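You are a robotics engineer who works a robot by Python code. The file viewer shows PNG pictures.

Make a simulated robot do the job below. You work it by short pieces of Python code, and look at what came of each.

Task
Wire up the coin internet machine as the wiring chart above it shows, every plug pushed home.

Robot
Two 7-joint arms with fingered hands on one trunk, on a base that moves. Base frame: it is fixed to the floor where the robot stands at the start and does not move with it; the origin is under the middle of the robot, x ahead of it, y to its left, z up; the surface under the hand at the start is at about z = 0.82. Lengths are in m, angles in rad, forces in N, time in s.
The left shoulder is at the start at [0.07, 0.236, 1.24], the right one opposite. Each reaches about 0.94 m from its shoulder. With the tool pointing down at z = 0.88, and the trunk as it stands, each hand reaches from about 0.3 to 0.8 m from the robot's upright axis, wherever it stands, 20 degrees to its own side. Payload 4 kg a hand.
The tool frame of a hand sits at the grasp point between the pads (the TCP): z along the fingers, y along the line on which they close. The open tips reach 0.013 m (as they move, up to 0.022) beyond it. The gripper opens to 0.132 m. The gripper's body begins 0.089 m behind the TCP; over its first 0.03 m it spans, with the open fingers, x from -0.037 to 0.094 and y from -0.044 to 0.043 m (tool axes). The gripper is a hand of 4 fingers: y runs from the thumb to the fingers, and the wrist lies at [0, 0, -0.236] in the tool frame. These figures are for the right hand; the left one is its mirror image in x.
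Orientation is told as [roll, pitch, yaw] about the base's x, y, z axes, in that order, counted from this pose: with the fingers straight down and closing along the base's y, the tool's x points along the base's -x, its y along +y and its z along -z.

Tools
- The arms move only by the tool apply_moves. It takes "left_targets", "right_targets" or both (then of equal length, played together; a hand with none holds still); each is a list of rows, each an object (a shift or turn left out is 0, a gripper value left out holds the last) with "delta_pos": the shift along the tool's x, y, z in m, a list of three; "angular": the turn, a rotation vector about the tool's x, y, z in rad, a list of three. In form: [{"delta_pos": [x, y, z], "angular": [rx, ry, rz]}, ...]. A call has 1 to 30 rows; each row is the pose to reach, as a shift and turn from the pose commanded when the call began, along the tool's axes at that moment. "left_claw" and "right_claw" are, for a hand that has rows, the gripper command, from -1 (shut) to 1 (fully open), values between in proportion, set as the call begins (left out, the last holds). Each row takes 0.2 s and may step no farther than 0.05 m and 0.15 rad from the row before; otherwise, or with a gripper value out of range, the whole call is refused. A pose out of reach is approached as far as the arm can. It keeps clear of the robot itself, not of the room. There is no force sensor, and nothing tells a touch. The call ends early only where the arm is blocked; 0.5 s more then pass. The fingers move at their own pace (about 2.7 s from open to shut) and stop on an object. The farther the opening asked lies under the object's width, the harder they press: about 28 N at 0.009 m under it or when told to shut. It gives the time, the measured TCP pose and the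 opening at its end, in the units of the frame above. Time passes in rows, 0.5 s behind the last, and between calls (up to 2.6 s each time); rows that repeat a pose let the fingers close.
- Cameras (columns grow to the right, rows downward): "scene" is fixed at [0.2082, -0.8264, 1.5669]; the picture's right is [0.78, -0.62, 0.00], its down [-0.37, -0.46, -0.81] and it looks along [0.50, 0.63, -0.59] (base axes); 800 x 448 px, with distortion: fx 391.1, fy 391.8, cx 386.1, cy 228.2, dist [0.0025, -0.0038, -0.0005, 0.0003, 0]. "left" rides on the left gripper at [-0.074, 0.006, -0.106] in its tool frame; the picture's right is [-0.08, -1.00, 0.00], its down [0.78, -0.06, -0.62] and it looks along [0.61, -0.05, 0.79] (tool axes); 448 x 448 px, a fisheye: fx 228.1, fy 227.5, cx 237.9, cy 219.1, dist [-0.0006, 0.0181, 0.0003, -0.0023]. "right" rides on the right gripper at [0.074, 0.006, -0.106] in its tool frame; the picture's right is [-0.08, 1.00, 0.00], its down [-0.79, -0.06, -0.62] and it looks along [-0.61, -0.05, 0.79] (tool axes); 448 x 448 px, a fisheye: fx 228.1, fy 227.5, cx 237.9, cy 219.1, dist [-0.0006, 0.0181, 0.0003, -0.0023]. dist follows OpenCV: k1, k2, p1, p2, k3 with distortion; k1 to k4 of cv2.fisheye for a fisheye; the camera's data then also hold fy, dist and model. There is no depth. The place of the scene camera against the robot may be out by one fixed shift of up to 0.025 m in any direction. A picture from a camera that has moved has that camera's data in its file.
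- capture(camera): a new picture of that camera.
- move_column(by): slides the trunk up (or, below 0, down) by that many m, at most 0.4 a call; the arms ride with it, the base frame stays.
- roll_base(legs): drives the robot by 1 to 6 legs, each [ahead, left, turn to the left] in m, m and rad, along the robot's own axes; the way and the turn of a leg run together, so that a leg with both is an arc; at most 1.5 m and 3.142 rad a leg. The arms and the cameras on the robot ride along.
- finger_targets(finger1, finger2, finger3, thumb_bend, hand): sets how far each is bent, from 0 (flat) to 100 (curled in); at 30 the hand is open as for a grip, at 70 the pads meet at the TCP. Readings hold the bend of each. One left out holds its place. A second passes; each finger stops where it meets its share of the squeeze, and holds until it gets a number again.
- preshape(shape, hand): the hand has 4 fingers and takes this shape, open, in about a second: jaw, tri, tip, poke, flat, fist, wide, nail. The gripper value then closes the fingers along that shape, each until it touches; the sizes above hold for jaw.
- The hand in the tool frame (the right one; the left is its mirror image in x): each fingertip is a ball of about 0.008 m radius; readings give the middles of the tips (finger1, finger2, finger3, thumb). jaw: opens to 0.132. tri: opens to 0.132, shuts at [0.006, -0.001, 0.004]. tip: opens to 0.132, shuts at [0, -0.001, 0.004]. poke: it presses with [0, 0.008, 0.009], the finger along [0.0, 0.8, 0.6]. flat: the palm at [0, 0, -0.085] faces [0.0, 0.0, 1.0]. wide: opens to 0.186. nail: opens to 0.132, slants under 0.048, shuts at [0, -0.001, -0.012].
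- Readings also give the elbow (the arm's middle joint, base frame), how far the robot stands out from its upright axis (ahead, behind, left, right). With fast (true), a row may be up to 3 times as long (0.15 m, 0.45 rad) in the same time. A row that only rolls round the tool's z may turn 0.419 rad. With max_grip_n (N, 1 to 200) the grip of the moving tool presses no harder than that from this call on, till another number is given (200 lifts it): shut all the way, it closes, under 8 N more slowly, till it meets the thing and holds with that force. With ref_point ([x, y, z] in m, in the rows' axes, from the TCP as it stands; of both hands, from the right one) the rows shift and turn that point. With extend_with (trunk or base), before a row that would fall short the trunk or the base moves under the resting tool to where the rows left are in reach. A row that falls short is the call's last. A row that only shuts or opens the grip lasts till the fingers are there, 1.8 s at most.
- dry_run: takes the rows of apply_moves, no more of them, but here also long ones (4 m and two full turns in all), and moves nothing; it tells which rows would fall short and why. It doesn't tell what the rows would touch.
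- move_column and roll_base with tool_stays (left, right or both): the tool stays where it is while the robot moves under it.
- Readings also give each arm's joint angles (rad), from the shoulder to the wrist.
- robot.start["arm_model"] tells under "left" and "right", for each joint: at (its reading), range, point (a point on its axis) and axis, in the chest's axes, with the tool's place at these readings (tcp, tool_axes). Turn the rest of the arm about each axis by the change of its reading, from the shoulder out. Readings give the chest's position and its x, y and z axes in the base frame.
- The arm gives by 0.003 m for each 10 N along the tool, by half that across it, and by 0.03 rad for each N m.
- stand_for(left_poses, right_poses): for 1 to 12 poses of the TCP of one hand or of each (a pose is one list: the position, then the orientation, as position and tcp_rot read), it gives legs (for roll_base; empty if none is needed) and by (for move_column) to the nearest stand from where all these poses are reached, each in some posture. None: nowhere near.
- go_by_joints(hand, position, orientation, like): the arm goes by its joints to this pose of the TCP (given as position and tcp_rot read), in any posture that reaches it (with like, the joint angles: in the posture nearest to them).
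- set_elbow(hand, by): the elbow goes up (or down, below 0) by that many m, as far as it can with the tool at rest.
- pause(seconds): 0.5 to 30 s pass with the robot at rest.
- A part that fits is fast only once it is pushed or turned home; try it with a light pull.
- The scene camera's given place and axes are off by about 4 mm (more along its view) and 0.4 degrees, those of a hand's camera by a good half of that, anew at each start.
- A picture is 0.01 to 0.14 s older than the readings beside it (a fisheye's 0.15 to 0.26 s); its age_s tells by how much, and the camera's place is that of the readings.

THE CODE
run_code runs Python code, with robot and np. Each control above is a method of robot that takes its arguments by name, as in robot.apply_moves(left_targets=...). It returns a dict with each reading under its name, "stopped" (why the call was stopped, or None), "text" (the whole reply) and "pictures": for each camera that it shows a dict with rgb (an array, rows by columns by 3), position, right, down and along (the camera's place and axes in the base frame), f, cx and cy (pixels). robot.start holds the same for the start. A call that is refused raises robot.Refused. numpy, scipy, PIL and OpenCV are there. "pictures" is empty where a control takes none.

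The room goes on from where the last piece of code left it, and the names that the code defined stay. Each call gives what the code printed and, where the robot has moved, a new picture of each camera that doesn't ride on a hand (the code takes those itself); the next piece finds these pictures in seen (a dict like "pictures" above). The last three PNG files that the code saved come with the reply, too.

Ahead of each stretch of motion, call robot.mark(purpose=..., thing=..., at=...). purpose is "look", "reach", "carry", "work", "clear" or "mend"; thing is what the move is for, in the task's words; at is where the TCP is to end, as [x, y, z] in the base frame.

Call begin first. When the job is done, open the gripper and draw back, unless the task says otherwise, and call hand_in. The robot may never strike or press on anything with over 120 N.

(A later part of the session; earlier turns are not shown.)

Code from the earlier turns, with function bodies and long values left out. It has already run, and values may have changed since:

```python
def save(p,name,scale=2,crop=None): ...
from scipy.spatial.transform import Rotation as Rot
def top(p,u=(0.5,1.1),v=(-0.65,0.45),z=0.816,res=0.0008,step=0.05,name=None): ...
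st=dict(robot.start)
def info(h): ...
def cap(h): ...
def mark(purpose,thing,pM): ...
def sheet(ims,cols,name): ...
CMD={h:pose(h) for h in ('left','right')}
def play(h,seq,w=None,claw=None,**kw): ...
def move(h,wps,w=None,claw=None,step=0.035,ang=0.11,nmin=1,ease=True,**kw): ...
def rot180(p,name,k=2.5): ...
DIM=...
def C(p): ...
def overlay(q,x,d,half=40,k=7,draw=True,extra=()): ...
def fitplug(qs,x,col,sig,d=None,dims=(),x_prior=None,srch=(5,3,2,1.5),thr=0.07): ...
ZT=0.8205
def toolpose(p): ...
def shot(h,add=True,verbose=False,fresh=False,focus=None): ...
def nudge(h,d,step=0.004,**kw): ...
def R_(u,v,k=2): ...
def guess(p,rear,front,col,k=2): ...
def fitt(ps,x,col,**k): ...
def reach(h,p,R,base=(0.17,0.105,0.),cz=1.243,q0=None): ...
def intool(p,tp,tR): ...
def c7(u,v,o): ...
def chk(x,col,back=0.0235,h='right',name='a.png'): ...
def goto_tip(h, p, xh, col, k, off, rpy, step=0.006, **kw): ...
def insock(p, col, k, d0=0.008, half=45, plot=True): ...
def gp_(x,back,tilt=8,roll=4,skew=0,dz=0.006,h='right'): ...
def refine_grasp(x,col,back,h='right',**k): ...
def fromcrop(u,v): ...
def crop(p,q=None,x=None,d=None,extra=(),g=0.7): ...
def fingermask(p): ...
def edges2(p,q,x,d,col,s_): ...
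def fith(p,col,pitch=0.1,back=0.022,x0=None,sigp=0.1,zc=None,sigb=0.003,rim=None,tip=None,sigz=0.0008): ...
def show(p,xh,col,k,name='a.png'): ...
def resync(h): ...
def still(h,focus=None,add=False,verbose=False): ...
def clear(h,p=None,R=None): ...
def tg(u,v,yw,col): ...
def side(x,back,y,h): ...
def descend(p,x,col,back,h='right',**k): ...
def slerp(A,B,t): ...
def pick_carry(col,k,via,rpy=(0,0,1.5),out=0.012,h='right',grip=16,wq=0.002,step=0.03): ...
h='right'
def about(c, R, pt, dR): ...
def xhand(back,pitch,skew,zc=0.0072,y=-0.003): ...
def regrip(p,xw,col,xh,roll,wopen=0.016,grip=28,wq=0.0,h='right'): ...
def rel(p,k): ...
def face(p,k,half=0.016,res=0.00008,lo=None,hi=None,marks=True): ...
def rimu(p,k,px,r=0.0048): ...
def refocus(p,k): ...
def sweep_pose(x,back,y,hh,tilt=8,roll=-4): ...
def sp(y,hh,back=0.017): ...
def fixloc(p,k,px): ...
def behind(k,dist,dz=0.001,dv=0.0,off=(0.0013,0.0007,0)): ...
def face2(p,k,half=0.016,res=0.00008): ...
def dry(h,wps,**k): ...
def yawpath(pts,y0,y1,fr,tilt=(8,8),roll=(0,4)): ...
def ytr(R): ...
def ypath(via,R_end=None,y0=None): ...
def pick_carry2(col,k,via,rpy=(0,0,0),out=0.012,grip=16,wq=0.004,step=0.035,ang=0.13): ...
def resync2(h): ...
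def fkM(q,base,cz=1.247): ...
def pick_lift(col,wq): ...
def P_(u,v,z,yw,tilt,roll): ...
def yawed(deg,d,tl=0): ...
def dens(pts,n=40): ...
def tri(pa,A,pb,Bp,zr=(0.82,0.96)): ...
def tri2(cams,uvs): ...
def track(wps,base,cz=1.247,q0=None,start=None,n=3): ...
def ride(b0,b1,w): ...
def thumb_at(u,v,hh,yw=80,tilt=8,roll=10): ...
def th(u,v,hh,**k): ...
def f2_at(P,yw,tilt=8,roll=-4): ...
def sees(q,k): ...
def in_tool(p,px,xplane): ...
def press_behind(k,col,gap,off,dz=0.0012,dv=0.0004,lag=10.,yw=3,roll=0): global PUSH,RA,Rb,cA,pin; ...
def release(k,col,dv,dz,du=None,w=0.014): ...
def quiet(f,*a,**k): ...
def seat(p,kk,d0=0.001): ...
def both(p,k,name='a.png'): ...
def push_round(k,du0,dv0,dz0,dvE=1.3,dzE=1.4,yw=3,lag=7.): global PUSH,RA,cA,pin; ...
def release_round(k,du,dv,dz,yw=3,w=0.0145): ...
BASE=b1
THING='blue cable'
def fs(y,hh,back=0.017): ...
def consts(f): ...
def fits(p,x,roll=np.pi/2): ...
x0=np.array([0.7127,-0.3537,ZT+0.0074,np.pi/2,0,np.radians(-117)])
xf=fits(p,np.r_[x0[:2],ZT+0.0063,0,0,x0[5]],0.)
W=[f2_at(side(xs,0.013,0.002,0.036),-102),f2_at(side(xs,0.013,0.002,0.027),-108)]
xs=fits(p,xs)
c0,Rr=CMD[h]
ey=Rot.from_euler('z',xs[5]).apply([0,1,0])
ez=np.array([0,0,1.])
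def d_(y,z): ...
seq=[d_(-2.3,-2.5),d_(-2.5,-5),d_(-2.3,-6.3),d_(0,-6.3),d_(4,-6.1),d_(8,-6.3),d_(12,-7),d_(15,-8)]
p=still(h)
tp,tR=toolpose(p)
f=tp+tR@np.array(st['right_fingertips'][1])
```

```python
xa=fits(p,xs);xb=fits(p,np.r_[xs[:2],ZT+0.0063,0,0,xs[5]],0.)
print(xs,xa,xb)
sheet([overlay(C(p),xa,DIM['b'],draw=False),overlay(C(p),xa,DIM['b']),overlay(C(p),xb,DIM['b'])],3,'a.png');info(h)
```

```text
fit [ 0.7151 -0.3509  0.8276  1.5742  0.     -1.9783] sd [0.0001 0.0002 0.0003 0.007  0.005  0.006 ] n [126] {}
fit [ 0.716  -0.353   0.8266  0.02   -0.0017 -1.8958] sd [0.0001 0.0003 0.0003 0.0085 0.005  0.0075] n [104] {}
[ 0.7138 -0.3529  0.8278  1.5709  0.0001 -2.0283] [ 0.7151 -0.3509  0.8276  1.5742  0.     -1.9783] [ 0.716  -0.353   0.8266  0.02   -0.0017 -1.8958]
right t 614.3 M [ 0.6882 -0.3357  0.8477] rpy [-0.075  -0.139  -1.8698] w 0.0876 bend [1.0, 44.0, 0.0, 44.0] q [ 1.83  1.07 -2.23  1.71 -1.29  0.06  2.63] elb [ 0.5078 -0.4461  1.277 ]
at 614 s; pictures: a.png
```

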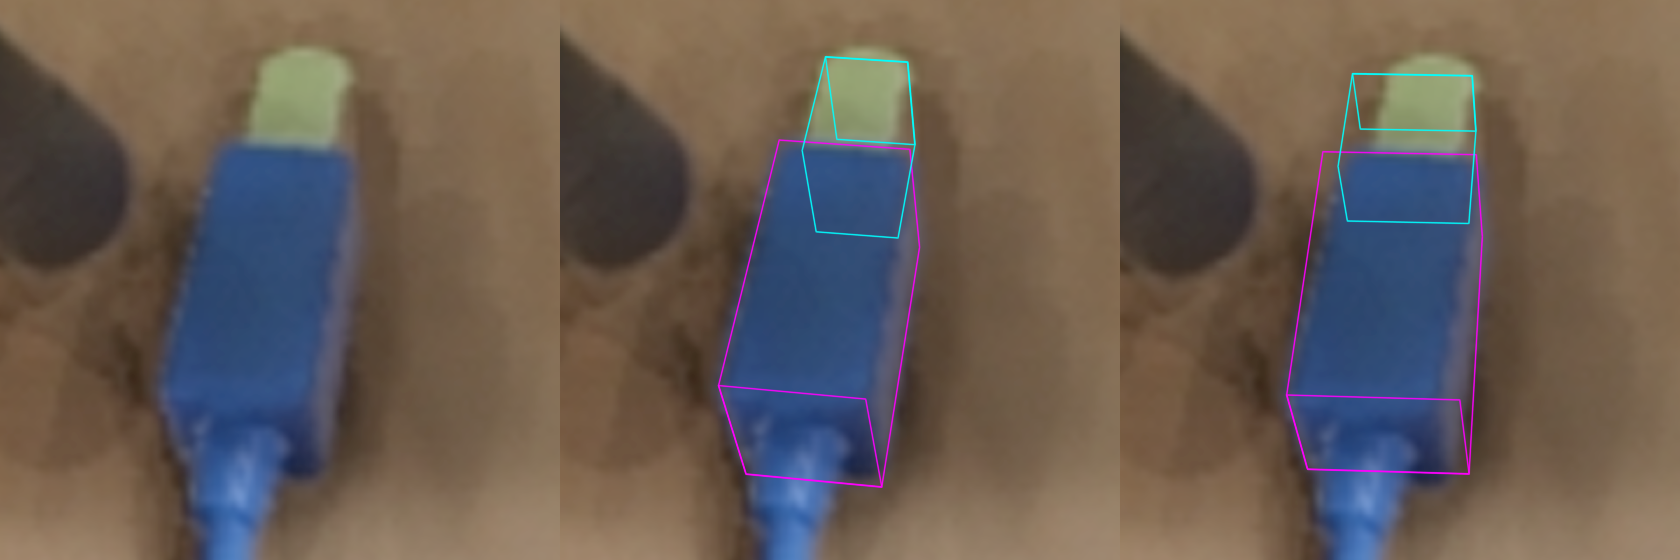

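```python
xs=xa.copy();ey=Rot.from_euler('z',xs[5]).apply([0,1,0]);ex=Rot.from_euler('z',xs[5]).apply([1,0,0])
def ball(p,x):
    tp,tR=toolpose(p);f=tp+tR@np.array(st['right_fingertips'][1]);return Rot.from_euler('z',-x[5]).apply(f-np.r_[x[:2],ZT])*1000
b0=ball(p,xs);print(b0);c0,Rr=CMD[h]
def at_(y,z,x=-13): return (c0+(ex*(x-b0[0])+ey*(y-b0[1])+ez*(z-b0[2]))/1000,Rr)
seq=[at_(18,22),at_(11,26.5),at_(3,26),at_(2,23),at_(2.5,21.2)]
mark('mend',THING,seq[-1][0]);play(h,seq)
p=still(h);print('ball',ball(p,xs).round(1),'tool-cmd',((toolpose(p)[0]-CMD[h][0])*1000).round(1),st['right_fingertips'][1])
pl0=cap('left')
save(overlay(C(p),xs,DIM['b']),'b.png',1.5)
```

```text
[-8.299  20.8267 16.7995]
ball [-13.6   0.8  24.4] tool-cmd [ 1.1 -0.2  1.8] [0.0001, 0.05, 0.0057]
at 616 s; pictures: scene, b.png
```

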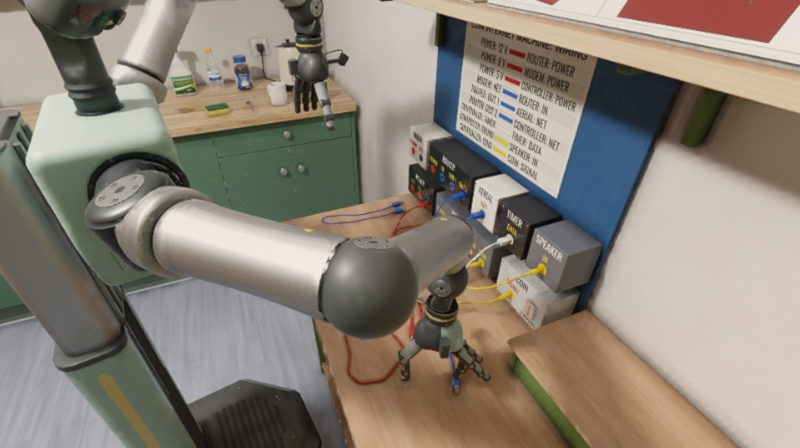

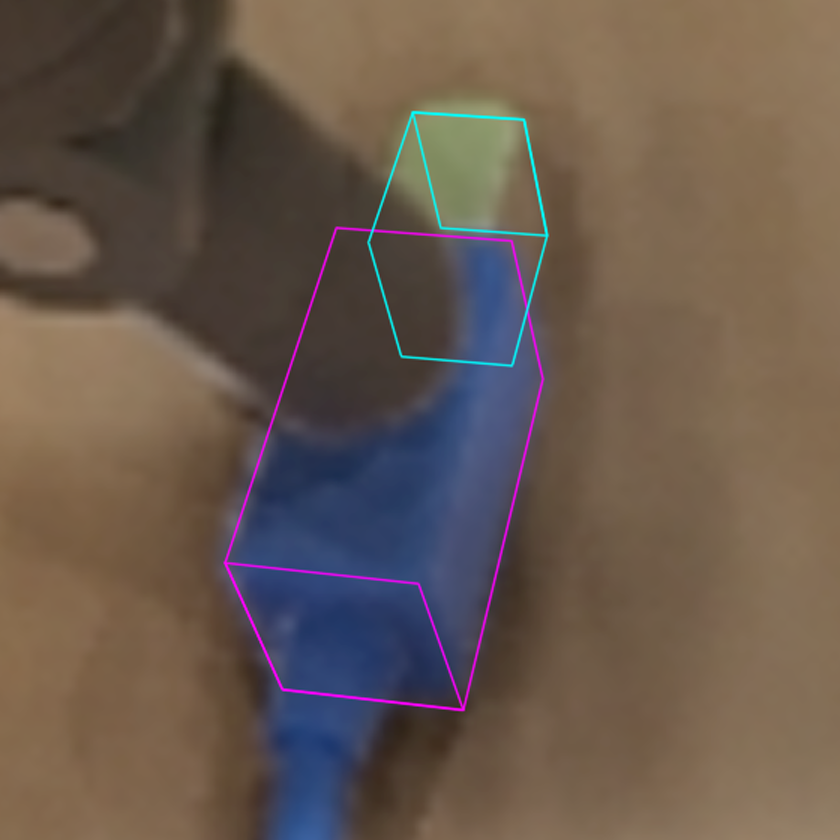

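```python
c0,Rr=CMD[h]
def d_(y,z): return (c0+ey*y/1000+ez*z/1000,Rr)
seq=[d_(2,0.4),d_(6,0.9),d_(10,1.1),d_(13,1.0)]
mark('mend',THING,seq[-1][0]);play(h,seq)
p=still(h);print('ball',ball(p,xs).round(1),'tool-cmd',((toolpose(p)[0]-CMD[h][0])*1000).round(1),st['right_fingertips'][1])
pl1=cap('left')
sheet([overlay(C(p),xs,DIM['b'],draw=False),overlay(C(p),xs,DIM['b'])],2,'b.png')
d=np.abs(pl1['rgb'].astype(int)-pl0['rgb']).sum(2).clip(0,255).astype(np.uint8)
save(np.hstack([pl1['rgb'],np.dstack([d]*3)]),'c.png',1.8)
```

```text
ball [-12.9  12.7  24.3] tool-cmd [-0.1  0.2  0.4] [-0.0005, 0.0502, 0.0052]
at 618 s; pictures: scene, b.png, c.png
```

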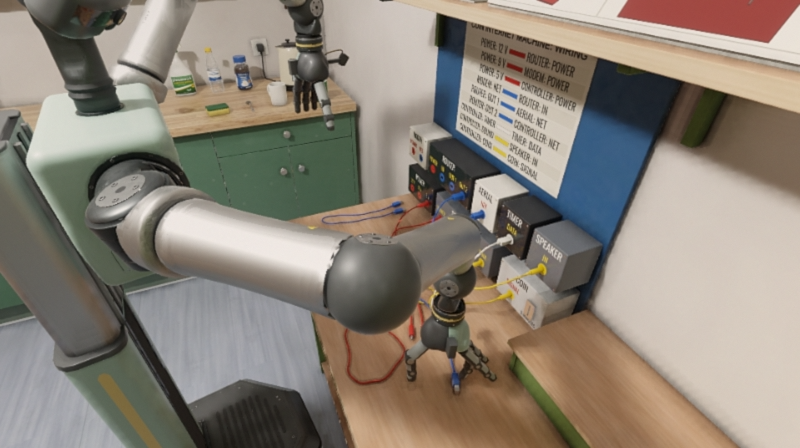

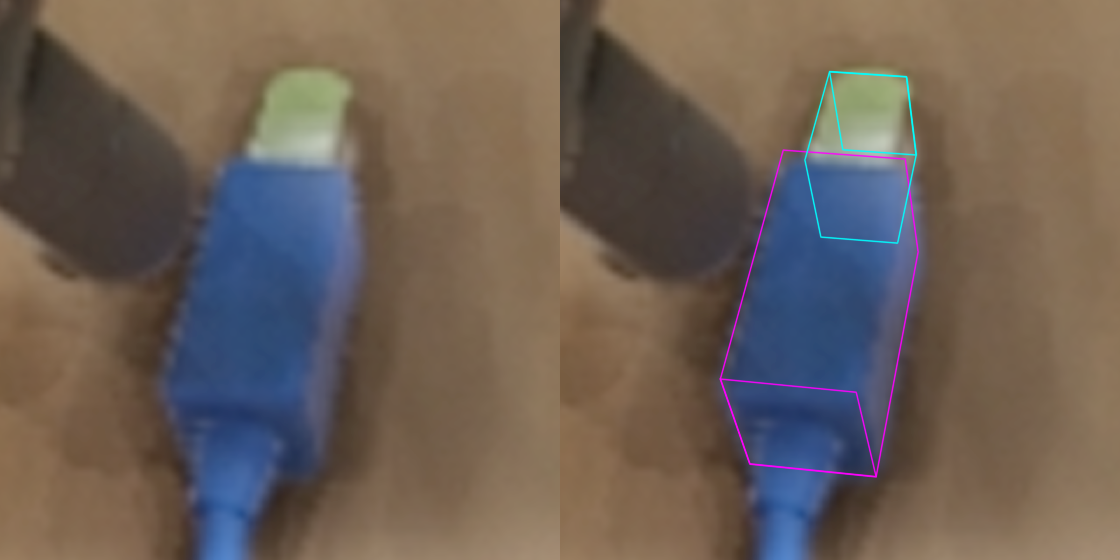

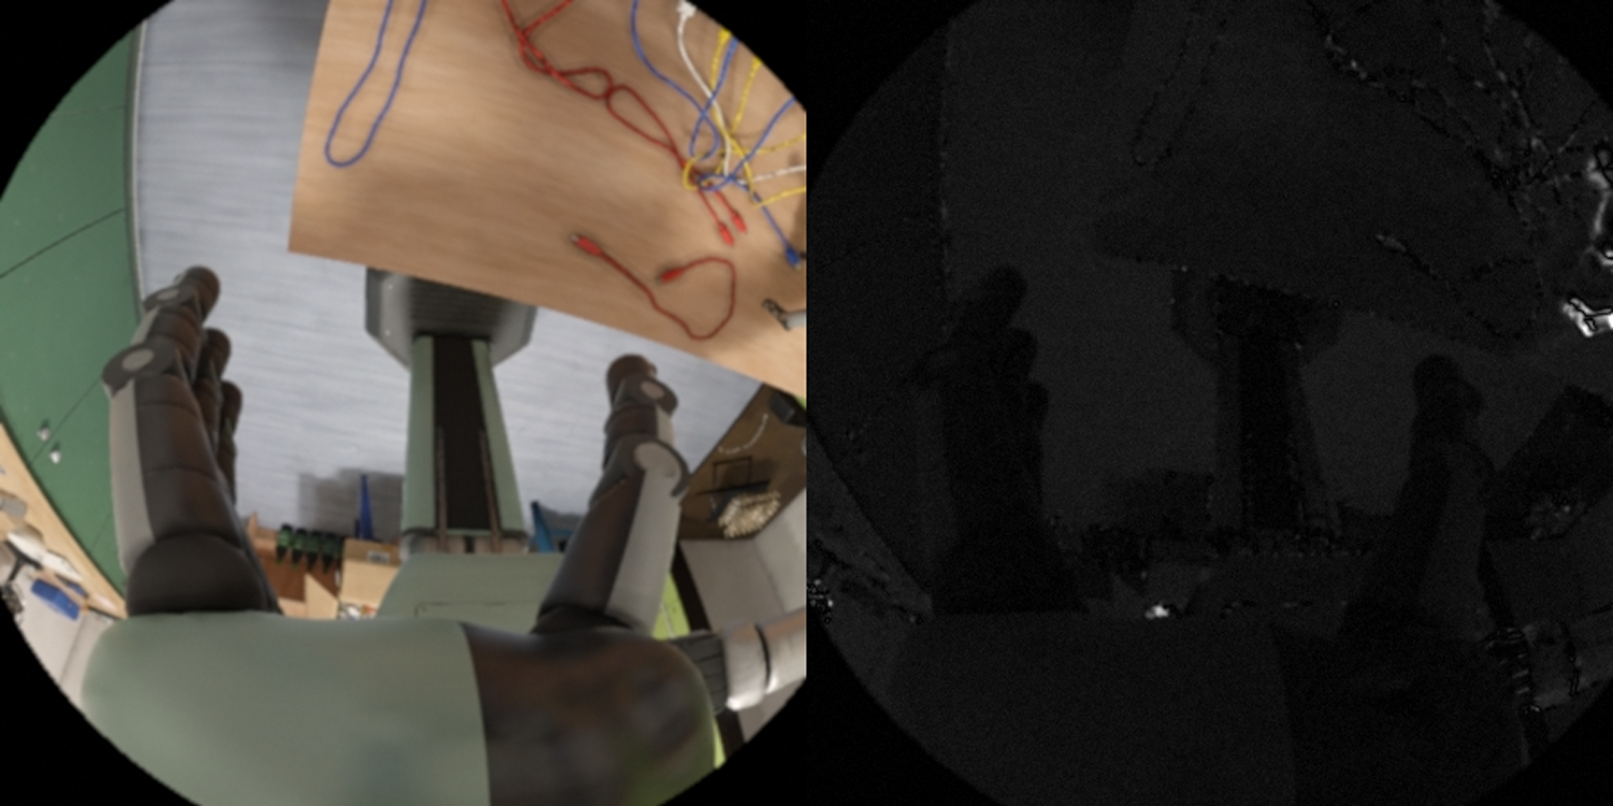

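```python
b0=ball(p,xs);c0,Rr=CMD[h]
seq=[at_(7,25),at_(2,24.5),at_(1,22.3),at_(1.5,20.9),at_(4,20.9),at_(8,21.2),at_(12,21.3)]
mark('mend',THING,seq[-1][0]);play(h,seq)
p=still(h);print('ball',ball(p,xs).round(1),'tool-cmd',((toolpose(p)[0]-CMD[h][0])*1000).round(1),st['right_fingertips'][1])
pl1=cap('left')
sheet([overlay(C(p),xs,DIM['b'],draw=False),overlay(C(p),xs,DIM['b'])],2,'b.png')
d=np.abs(pl1['rgb'].astype(int)-pl0['rgb']).sum(2).clip(0,255).astype(np.uint8)
save(np.hstack([pl1['rgb'][:224,224:],np.dstack([d]*3)[:224,224:]]),'c.png',3)
```

```text
ball [-13.6  12.9  21.9] tool-cmd [0.4 0.3 0.6] [-0.0003, 0.0507, 0.0048]
at 620 s; pictures: scene, b.png, c.png
```

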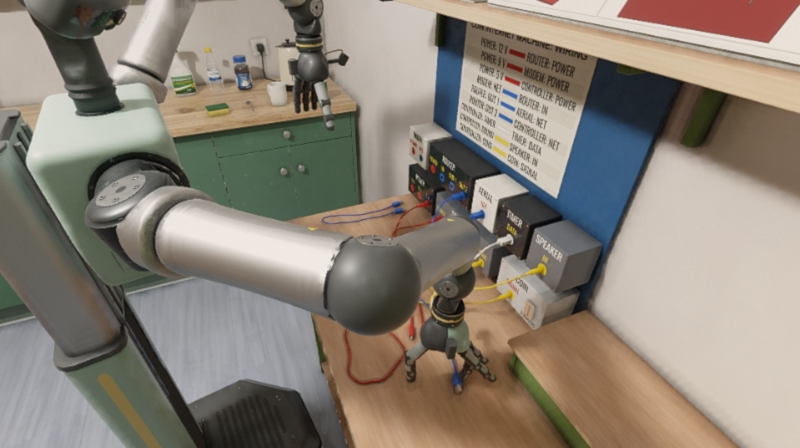

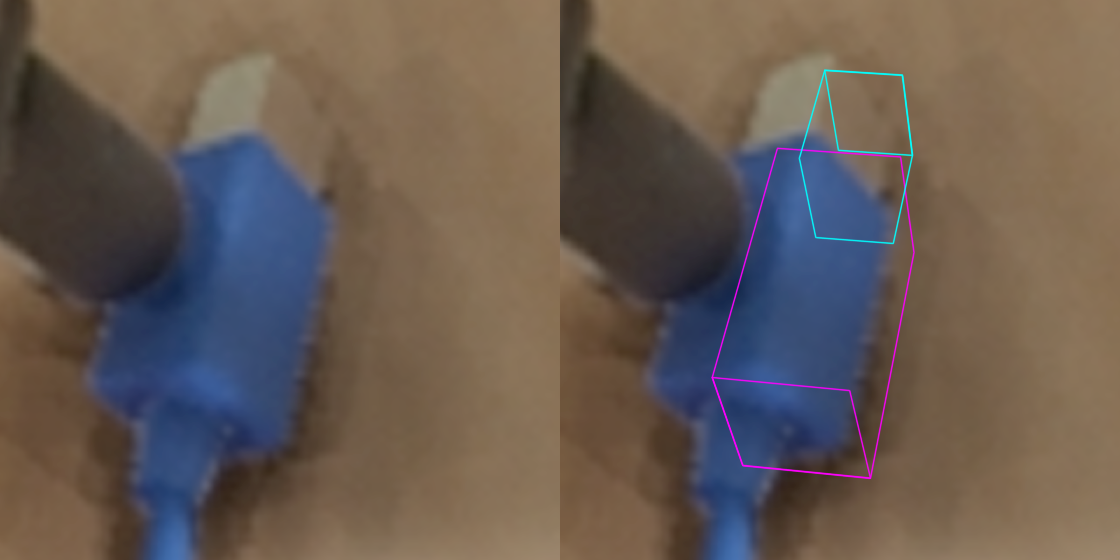

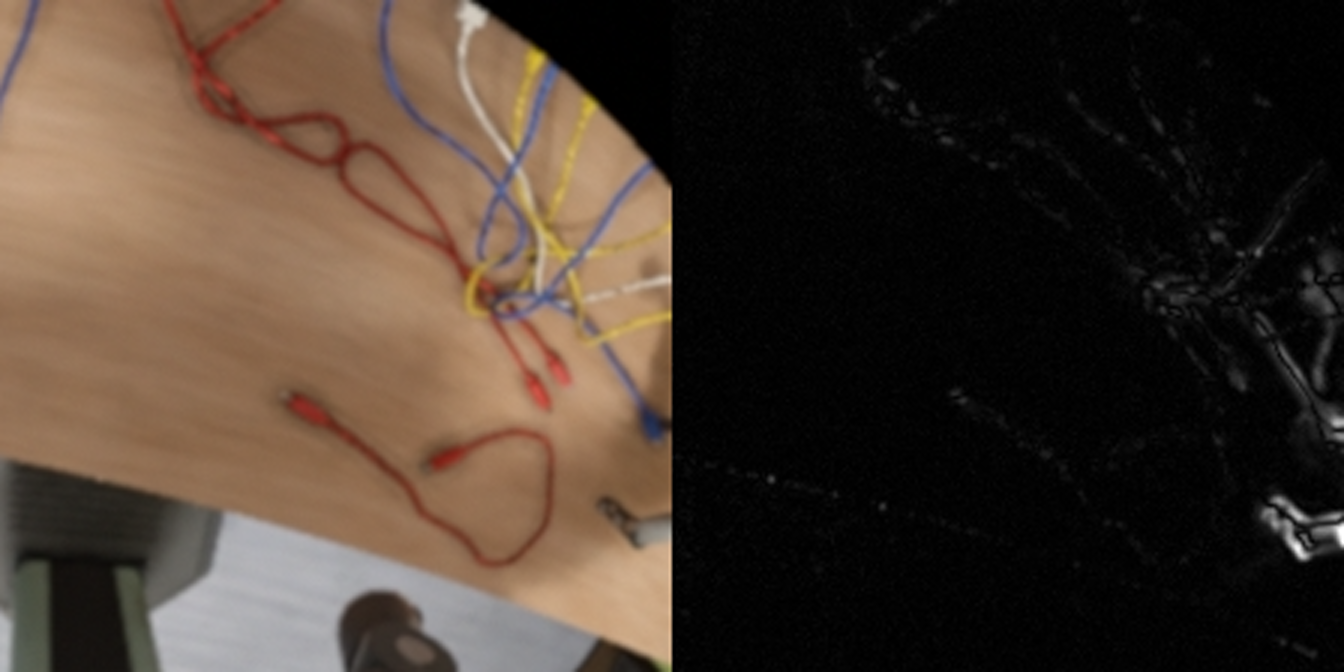

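```python
def fitr(p,x,th0):
    best=None
    for t in np.radians([th0-12,th0,th0+12]):
        yc=0.006-0.006*np.cos(t)+0.0071*np.sin(t);zc=0.006*np.sin(t)+0.0071*np.cos(t)
        x0=np.r_[(x[:3]+ey*yc)[:2],ZT+zc,np.pi/2-t,0,x[5]]
        r=quiet(fitplug,[C(p)],x0,'b',[.002,.002,.0006,0.3,.02,.1],x_prior=x0)[0];print(round(np.degrees(t)),'->',round(90-np.degrees(r[3]),1),(Rot.from_euler('z',-x[5]).apply(r[:3]-np.r_[x[:2],ZT])*1000).round(1),np.degrees(r[4:]).round(1))
        if best is None or abs(t-np.radians(th0))<1e-6:best=r
    return best
r=fitr(p,xs,30)
c0,Rr=CMD[h]
seq=[d_(2.5,-0.1),d_(5,-0.4),d_(7,-0.8)]
mark('mend',THING,seq[-1][0]);play(h,seq)
p=still(h);print('ball',ball(p,xs).round(1),'tool-cmd',((toolpose(p)[0]-CMD[h][0])*1000).round(1),st['right_fingertips'][1])
r=fitr(p,xs,52)
sheet([overlay(C(p),r,DIM['b'],draw=False),overlay(C(p),r,DIM['b'])],2,'b.png')
```

```text
18 -> 24.9 [0.3 4.2 8.1] [  -1.1 -113.6]
30 -> 25.5 [0.  4.1 8.5] [  -0.9 -113.3]
42 -> 25.8 [0.1 4.1 8.5] [  -0.9 -113.3]
ball [-14.2  17.5  20.6] tool-cmd [-0.8  1.3  0.8] [0.0001, 0.0498, 0.0055]
40 -> 79.9 [-2.4 -1.5  8.5] [  -0.3 -113.6]
52 -> 65.6 [-0.8  8.1  9. ] [  -0.  -112.3]
64 -> 84.1 [-2.   9.9  8.2] [   0.  -109.8]
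at 622 s; pictures: scene, b.png
```

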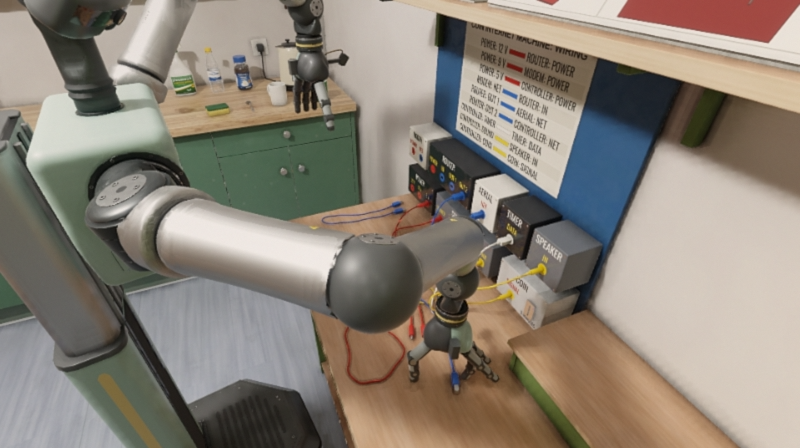

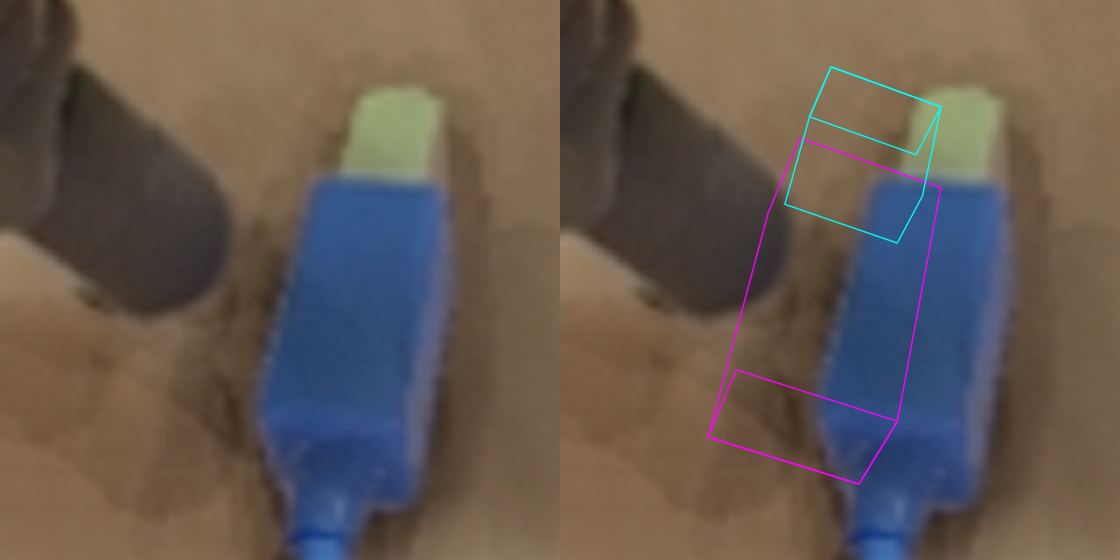

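```python
xs=fits(p,xs);ey=Rot.from_euler('z',xs[5]).apply([0,1,0]);ex=Rot.from_euler('z',xs[5]).apply([1,0,0])
b0=ball(p,xs);print(b0);c0,Rr=CMD[h]
seq=[at_(13,24.5),at_(6,25),at_(2,23.5),at_(1.5,20.8)]+[at_(-6-x_,h_) for x_,h_ in [(-5.5,20.8),(-1.9,22),(4,22.2),(9,21),(13,19),(15.5,17.8)]]
mark('mend',THING,seq[-1][0]);play(h,seq)
p=still(h);print('ball',ball(p,xs).round(1),'tool-cmd',((toolpose(p)[0]-CMD[h][0])*1000).round(1),st['right_fingertips'][1])
pl1=cap('left')
sheet([overlay(C(p),xs,DIM['b'],draw=False),overlay(C(p),xs,DIM['b'])],2,'b.png')
d=np.abs(pl1['rgb'].astype(int)-pl0['rgb']).sum(2).clip(0,255).astype(np.uint8)
save(np.hstack([pl1['rgb'][:224,224:],np.dstack([d]*3)[:224,224:]]),'c.png',3)
```

```text
fit [ 0.7148 -0.3485  0.8277  1.5672  0.0006 -1.9867] sd [0.0001 0.0002 0.0003 0.007  0.0049 0.006 ] n [121] {}
[-12.2847  18.616   20.5839]
ball [-12.8 -19.3  16.6] tool-cmd [ 1.1  0.2 -0.5] [0.0001, 0.0498, 0.0055]
at 625 s; pictures: scene, b.png, c.png
```

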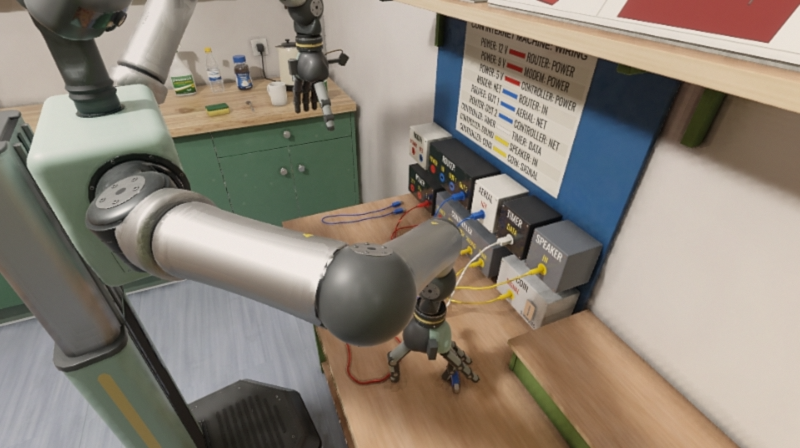

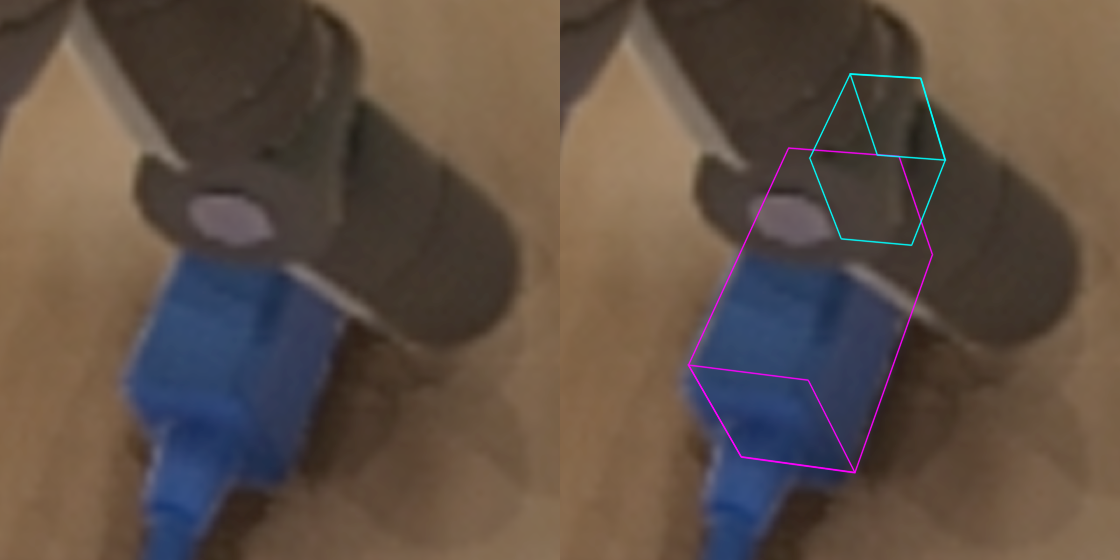

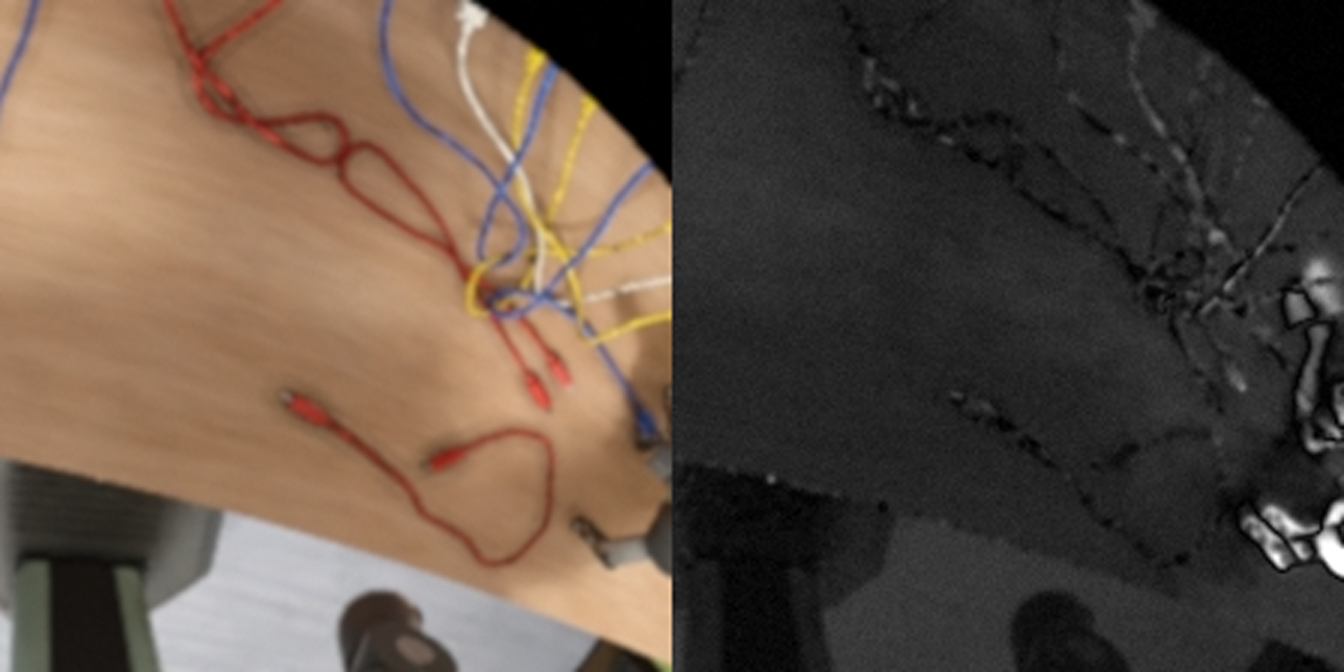

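```python
xs=fits(p,xs)
g,Rg=gp_(xs,0.016,roll=2,dz=0.007)
for tgt,yw in [((0.60,-0.365),-105),((0.585,-0.35),-105),((0.60,-0.365),-112)]:
    W=[(g,Rg),P_(0.66,-0.355,g[2]+0.012,-110,8,2),P_(*tgt,g[2],yw,8,2)]
    print(tgt,yw,track(W,BASE,start=CMD[h]))
c0,Rr=CMD[h]
mark('reach',THING,g+[0,0,0.02])
move(h,[(c0+[0,0,0.016],Rr)],step=0.012,ease=False)
move(h,[(g+[0,0,0.026],Rg),(g+[0,0,0.02],Rg)],step=0.008,w=0.022,nmin=6)
p=still(h);xs=fits(p,xs);rot180(p,'a.png',2);info(h)
```

```text
fit [ 0.7161 -0.3469  0.8277  1.5811 -0.0006 -1.9709] sd [0.0003 0.0003 0.0003 0.0092 0.005  0.0159] n [72] {}
(0.6, -0.365) -105 (0, np.float64(0.06), np.float64(1.4), array([ 1.23,  1.4 , -1.6 ,  2.  , -1.36, -0.31,  2.58]))
(0.585, -0.35) -105 (0, np.float64(0.06), np.float64(1.4), array([ 1.23,  1.4 , -1.61,  2.07, -1.37, -0.33,  2.65]))
(0.6, -0.365) -112 (0, np.float64(0.06), np.float64(1.39), array([ 1.25,  1.39, -1.62,  1.99, -1.37, -0.29,  2.7 ]))
fit [ 0.7173 -0.3473  0.828   1.6056  0.002  -1.9699] sd [0.0001 0.0003 0.0003 0.0065 0.005  0.005 ] n [127] {}
right t 629.1 M [ 0.7246 -0.3343  0.8356] rpy [ 0.032  -0.141  -1.9728] w 0.022 bend [3.0, 69.0, 5.0, 52.0] q [ 1.79  1.02 -2.22  1.66 -1.22 -0.01  2.73] elb [ 0.5181 -0.4329  1.2739]
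at 629 s; pictures: scene, a.png
```

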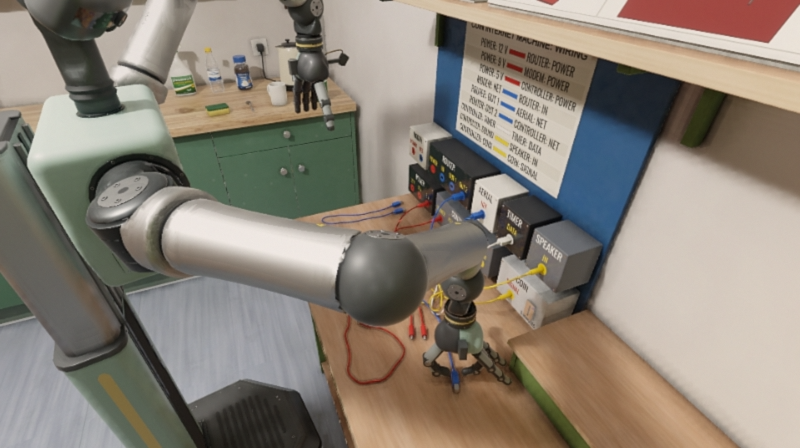

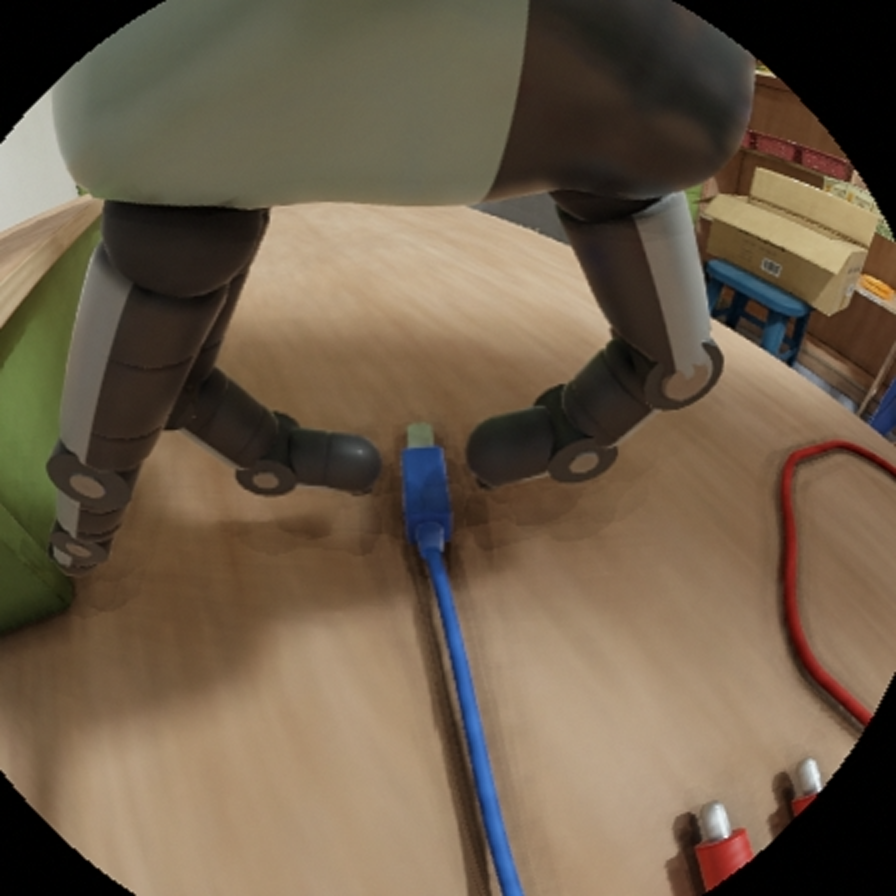

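```python
tp,tR=toolpose(p);off=tp-CMD[h][0];print(off*1000)
g,Rg=gp_(xs,0.017,roll=3,skew=2,dz=0.0075);g[:2]-=off[:2]
print([(g+Rg@t).round(4) for t in np.array(st['right_fingertips'])])
mark('reach',THING,g);move(h,[(g+[0,0,0.01],Rg),(g,Rg)],step=0.008)
play(h,[CMD[h]],w=0.004,max_grip_n=5);print('shut',st['right_grip_width'])
e=P_(0.60,-0.362,g[2]+0.010,-108,8,3)
mark('mend',THING,e[0])
move(h,[(g+[-0.012,-0.002,0.01],Rg),P_(0.66,-0.352,g[2]+0.012,-112,8,3),e],step=0.02)
p=still(h);info(h);rot180(p,'a.png',2)
pl=cap('left');top(pl,u=(0.5,1.0),v=(-0.45,0.2),z=ZT+0.003,name='b.png')
```

```text
[1.0858 0.0394 0.2428]
[array([ 0.826 , -0.3463,  0.8267]), array([ 0.7424, -0.3388,  0.8283]), array([ 0.8074, -0.3887,  0.8327]), array([ 0.7047, -0.3249,  0.8257])]
shut 0.0097
right t 634.9 M [ 0.5998 -0.362   0.8258] rpy [ 0.05   -0.138  -1.8948] w 0.0097 bend [13.0, 73.0, 12.0, 90.0] q [ 1.75  1.4  -2.15  2.07 -1.3  -0.27  2.7 ] elb [ 0.4157 -0.5018  1.2422]
at 635 s; pictures: scene, a.png, b.png
```

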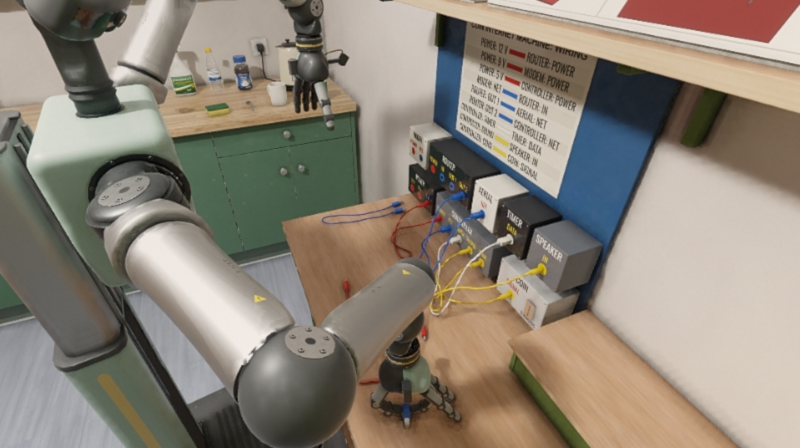

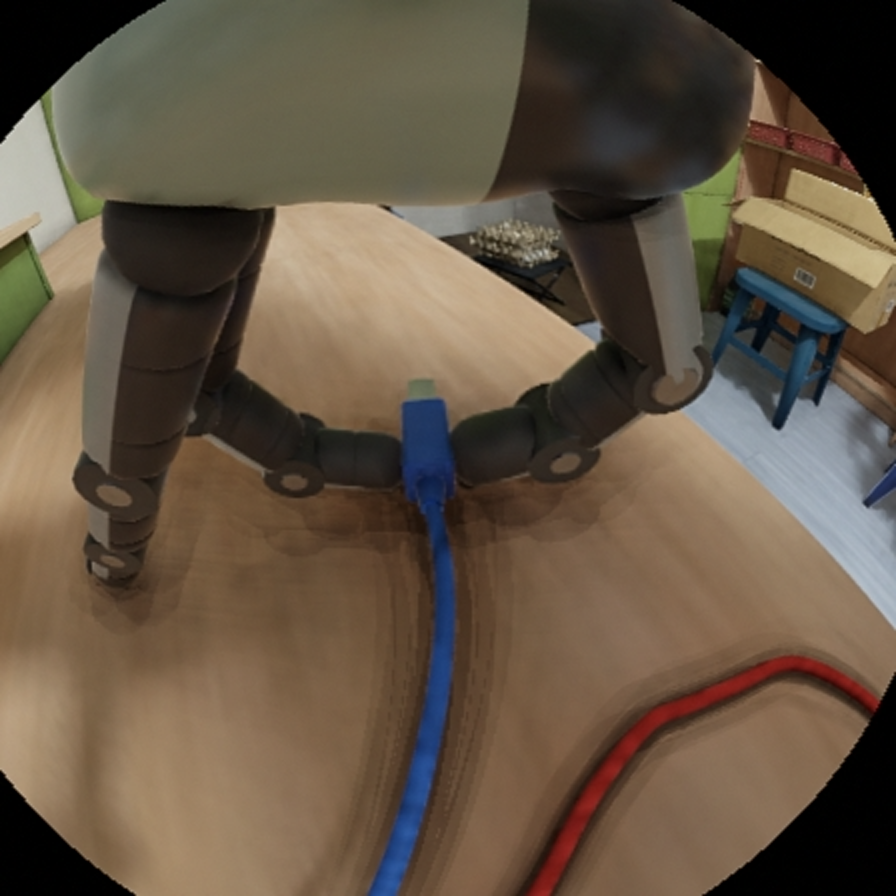

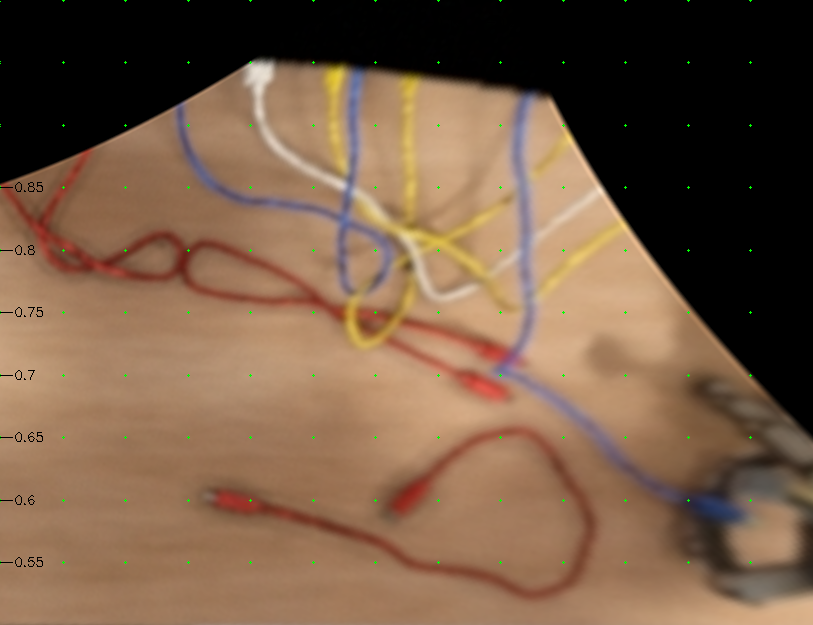

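```python
c0,Rr=CMD[h];g=np.r_[c0[:2],c0[2]-0.0095]
mark('mend',THING,g+[0,0,0.02])
move(h,[(g,Rr)],step=0.006)
play(h,[CMD[h]],w=0.024)
move(h,[(g+[0,0,0.02],Rr)],step=0.008)
p=still(h);info(h);rot180(p,'a.png',2)
pl=cap('left');top(pl,u=(0.5,1.0),v=(-0.45,0.2),z=ZT+0.003,name='b.png')
```

```text
right t 639.2 M [ 0.6006 -0.3636  0.8362] rpy [ 0.052  -0.139  -1.8958] w 0.0242 bend [1.0, 68.0, 0.0, 52.0] q [ 1.76  1.42 -2.13  2.09 -1.34 -0.26  2.7 ] elb [ 0.4097 -0.5076  1.2488]
at 639 s; pictures: scene, a.png, b.png
```

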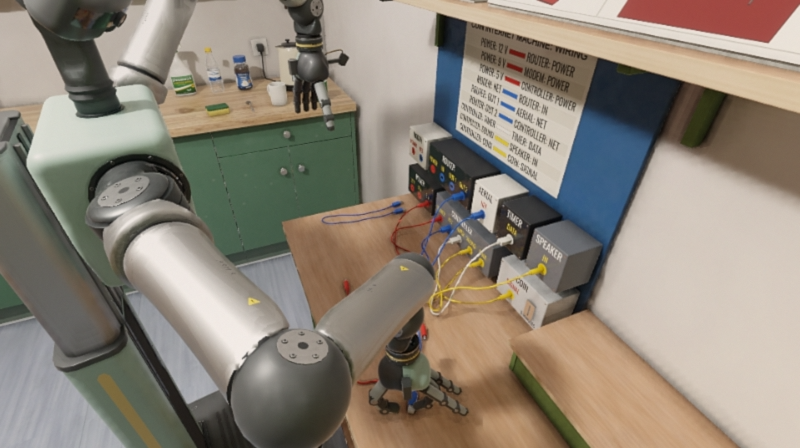

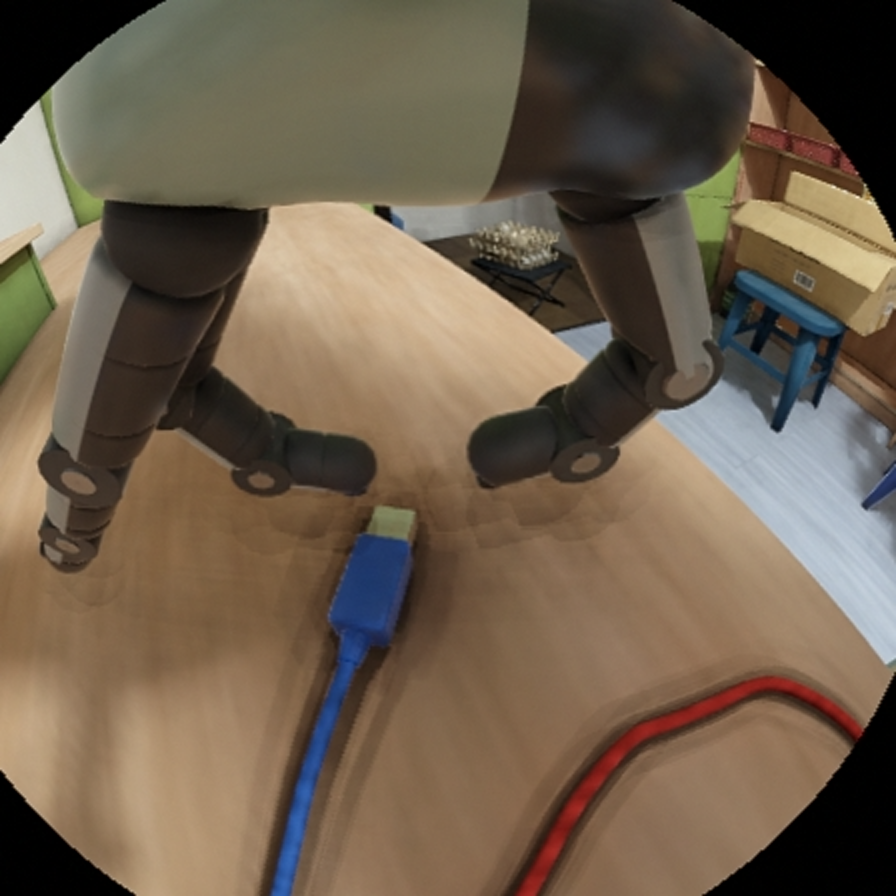

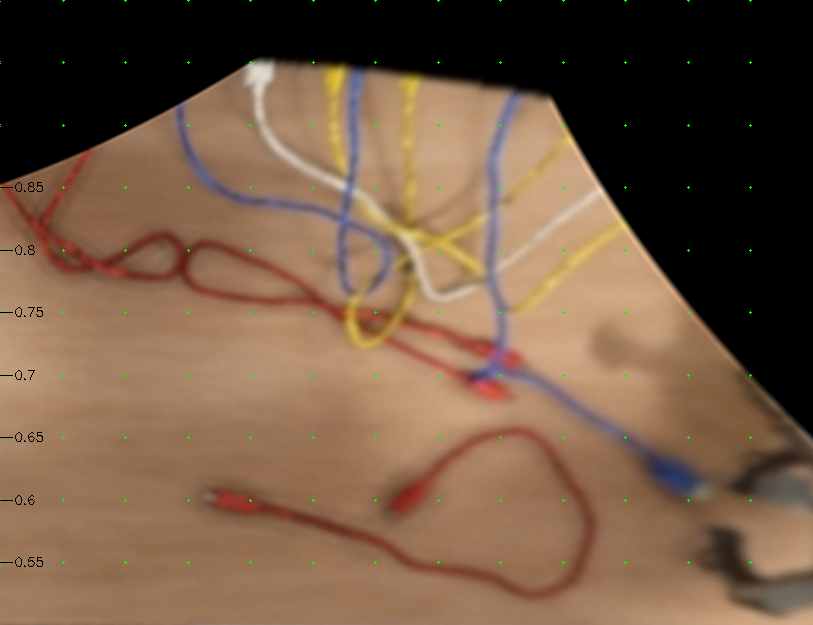

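```python
x=guess(p,(360,630),(386,540),'b');xb=fitt([p],x,'b');xa=fits(p,np.r_[xb[:2],ZT+0.0074,np.pi/2,0,xb[5]])
print(np.degrees(xb[5]))
sheet([overlay(C(p),xb,DIM['b'],draw=False),overlay(C(p),xb,DIM['b']),overlay(C(p),xa,DIM['b'])],3,'a.png')
save(pl['rgb'][40:200,300:448].copy(),'b.png',6)
for sk in (0,4,8,12):
    g,Rg=gp_(xb,0.0236,roll=3,skew=sk,dz=0.007);print(sk,track([(g,Rg)],BASE,start=CMD[h]))
print([j['range'] for j in robot.start['arm_model']['right']['joints']] if 'joints' in robot.start['arm_model']['right'] else robot.start['arm_model']['right'].keys())
```

```text
fit [ 0.6147 -0.3523  0.8262  0.0048 -0.0006 -2.1896] sd [0.0001 0.0002 0.0002 0.0075 0.0049 0.0056] n [151] {}
fit [ 0.6148 -0.3501  0.8281  1.5324  0.0017 -2.2177] sd [0.0001 0.0002 0.0003 0.0075 0.0049 0.0061] n [143] {}
-125.45757752591166
0 (0, np.float64(0.0), np.float64(1.41), array([ 1.38,  1.26, -1.74,  1.91, -1.39, -0.24,  3.  ]))
4 (0, np.float64(0.06), np.float64(1.41), array([ 1.38,  1.26, -1.74,  1.92, -1.38, -0.25,  2.93]))
8 (0, np.float64(0.06), np.float64(1.41), array([ 1.38,  1.26, -1.74,  1.93, -1.38, -0.26,  2.87]))
12 (0, np.float64(0.06), np.float64(1.41), array([ 1.37,  1.27, -1.74,  1.93, -1.37, -0.28,  2.8 ]))
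dict_keys(['at', 'range', 'point', 'axis', 'slides', 'tcp', 'tool_axes'])
at 639 s; pictures: a.png, b.png
```

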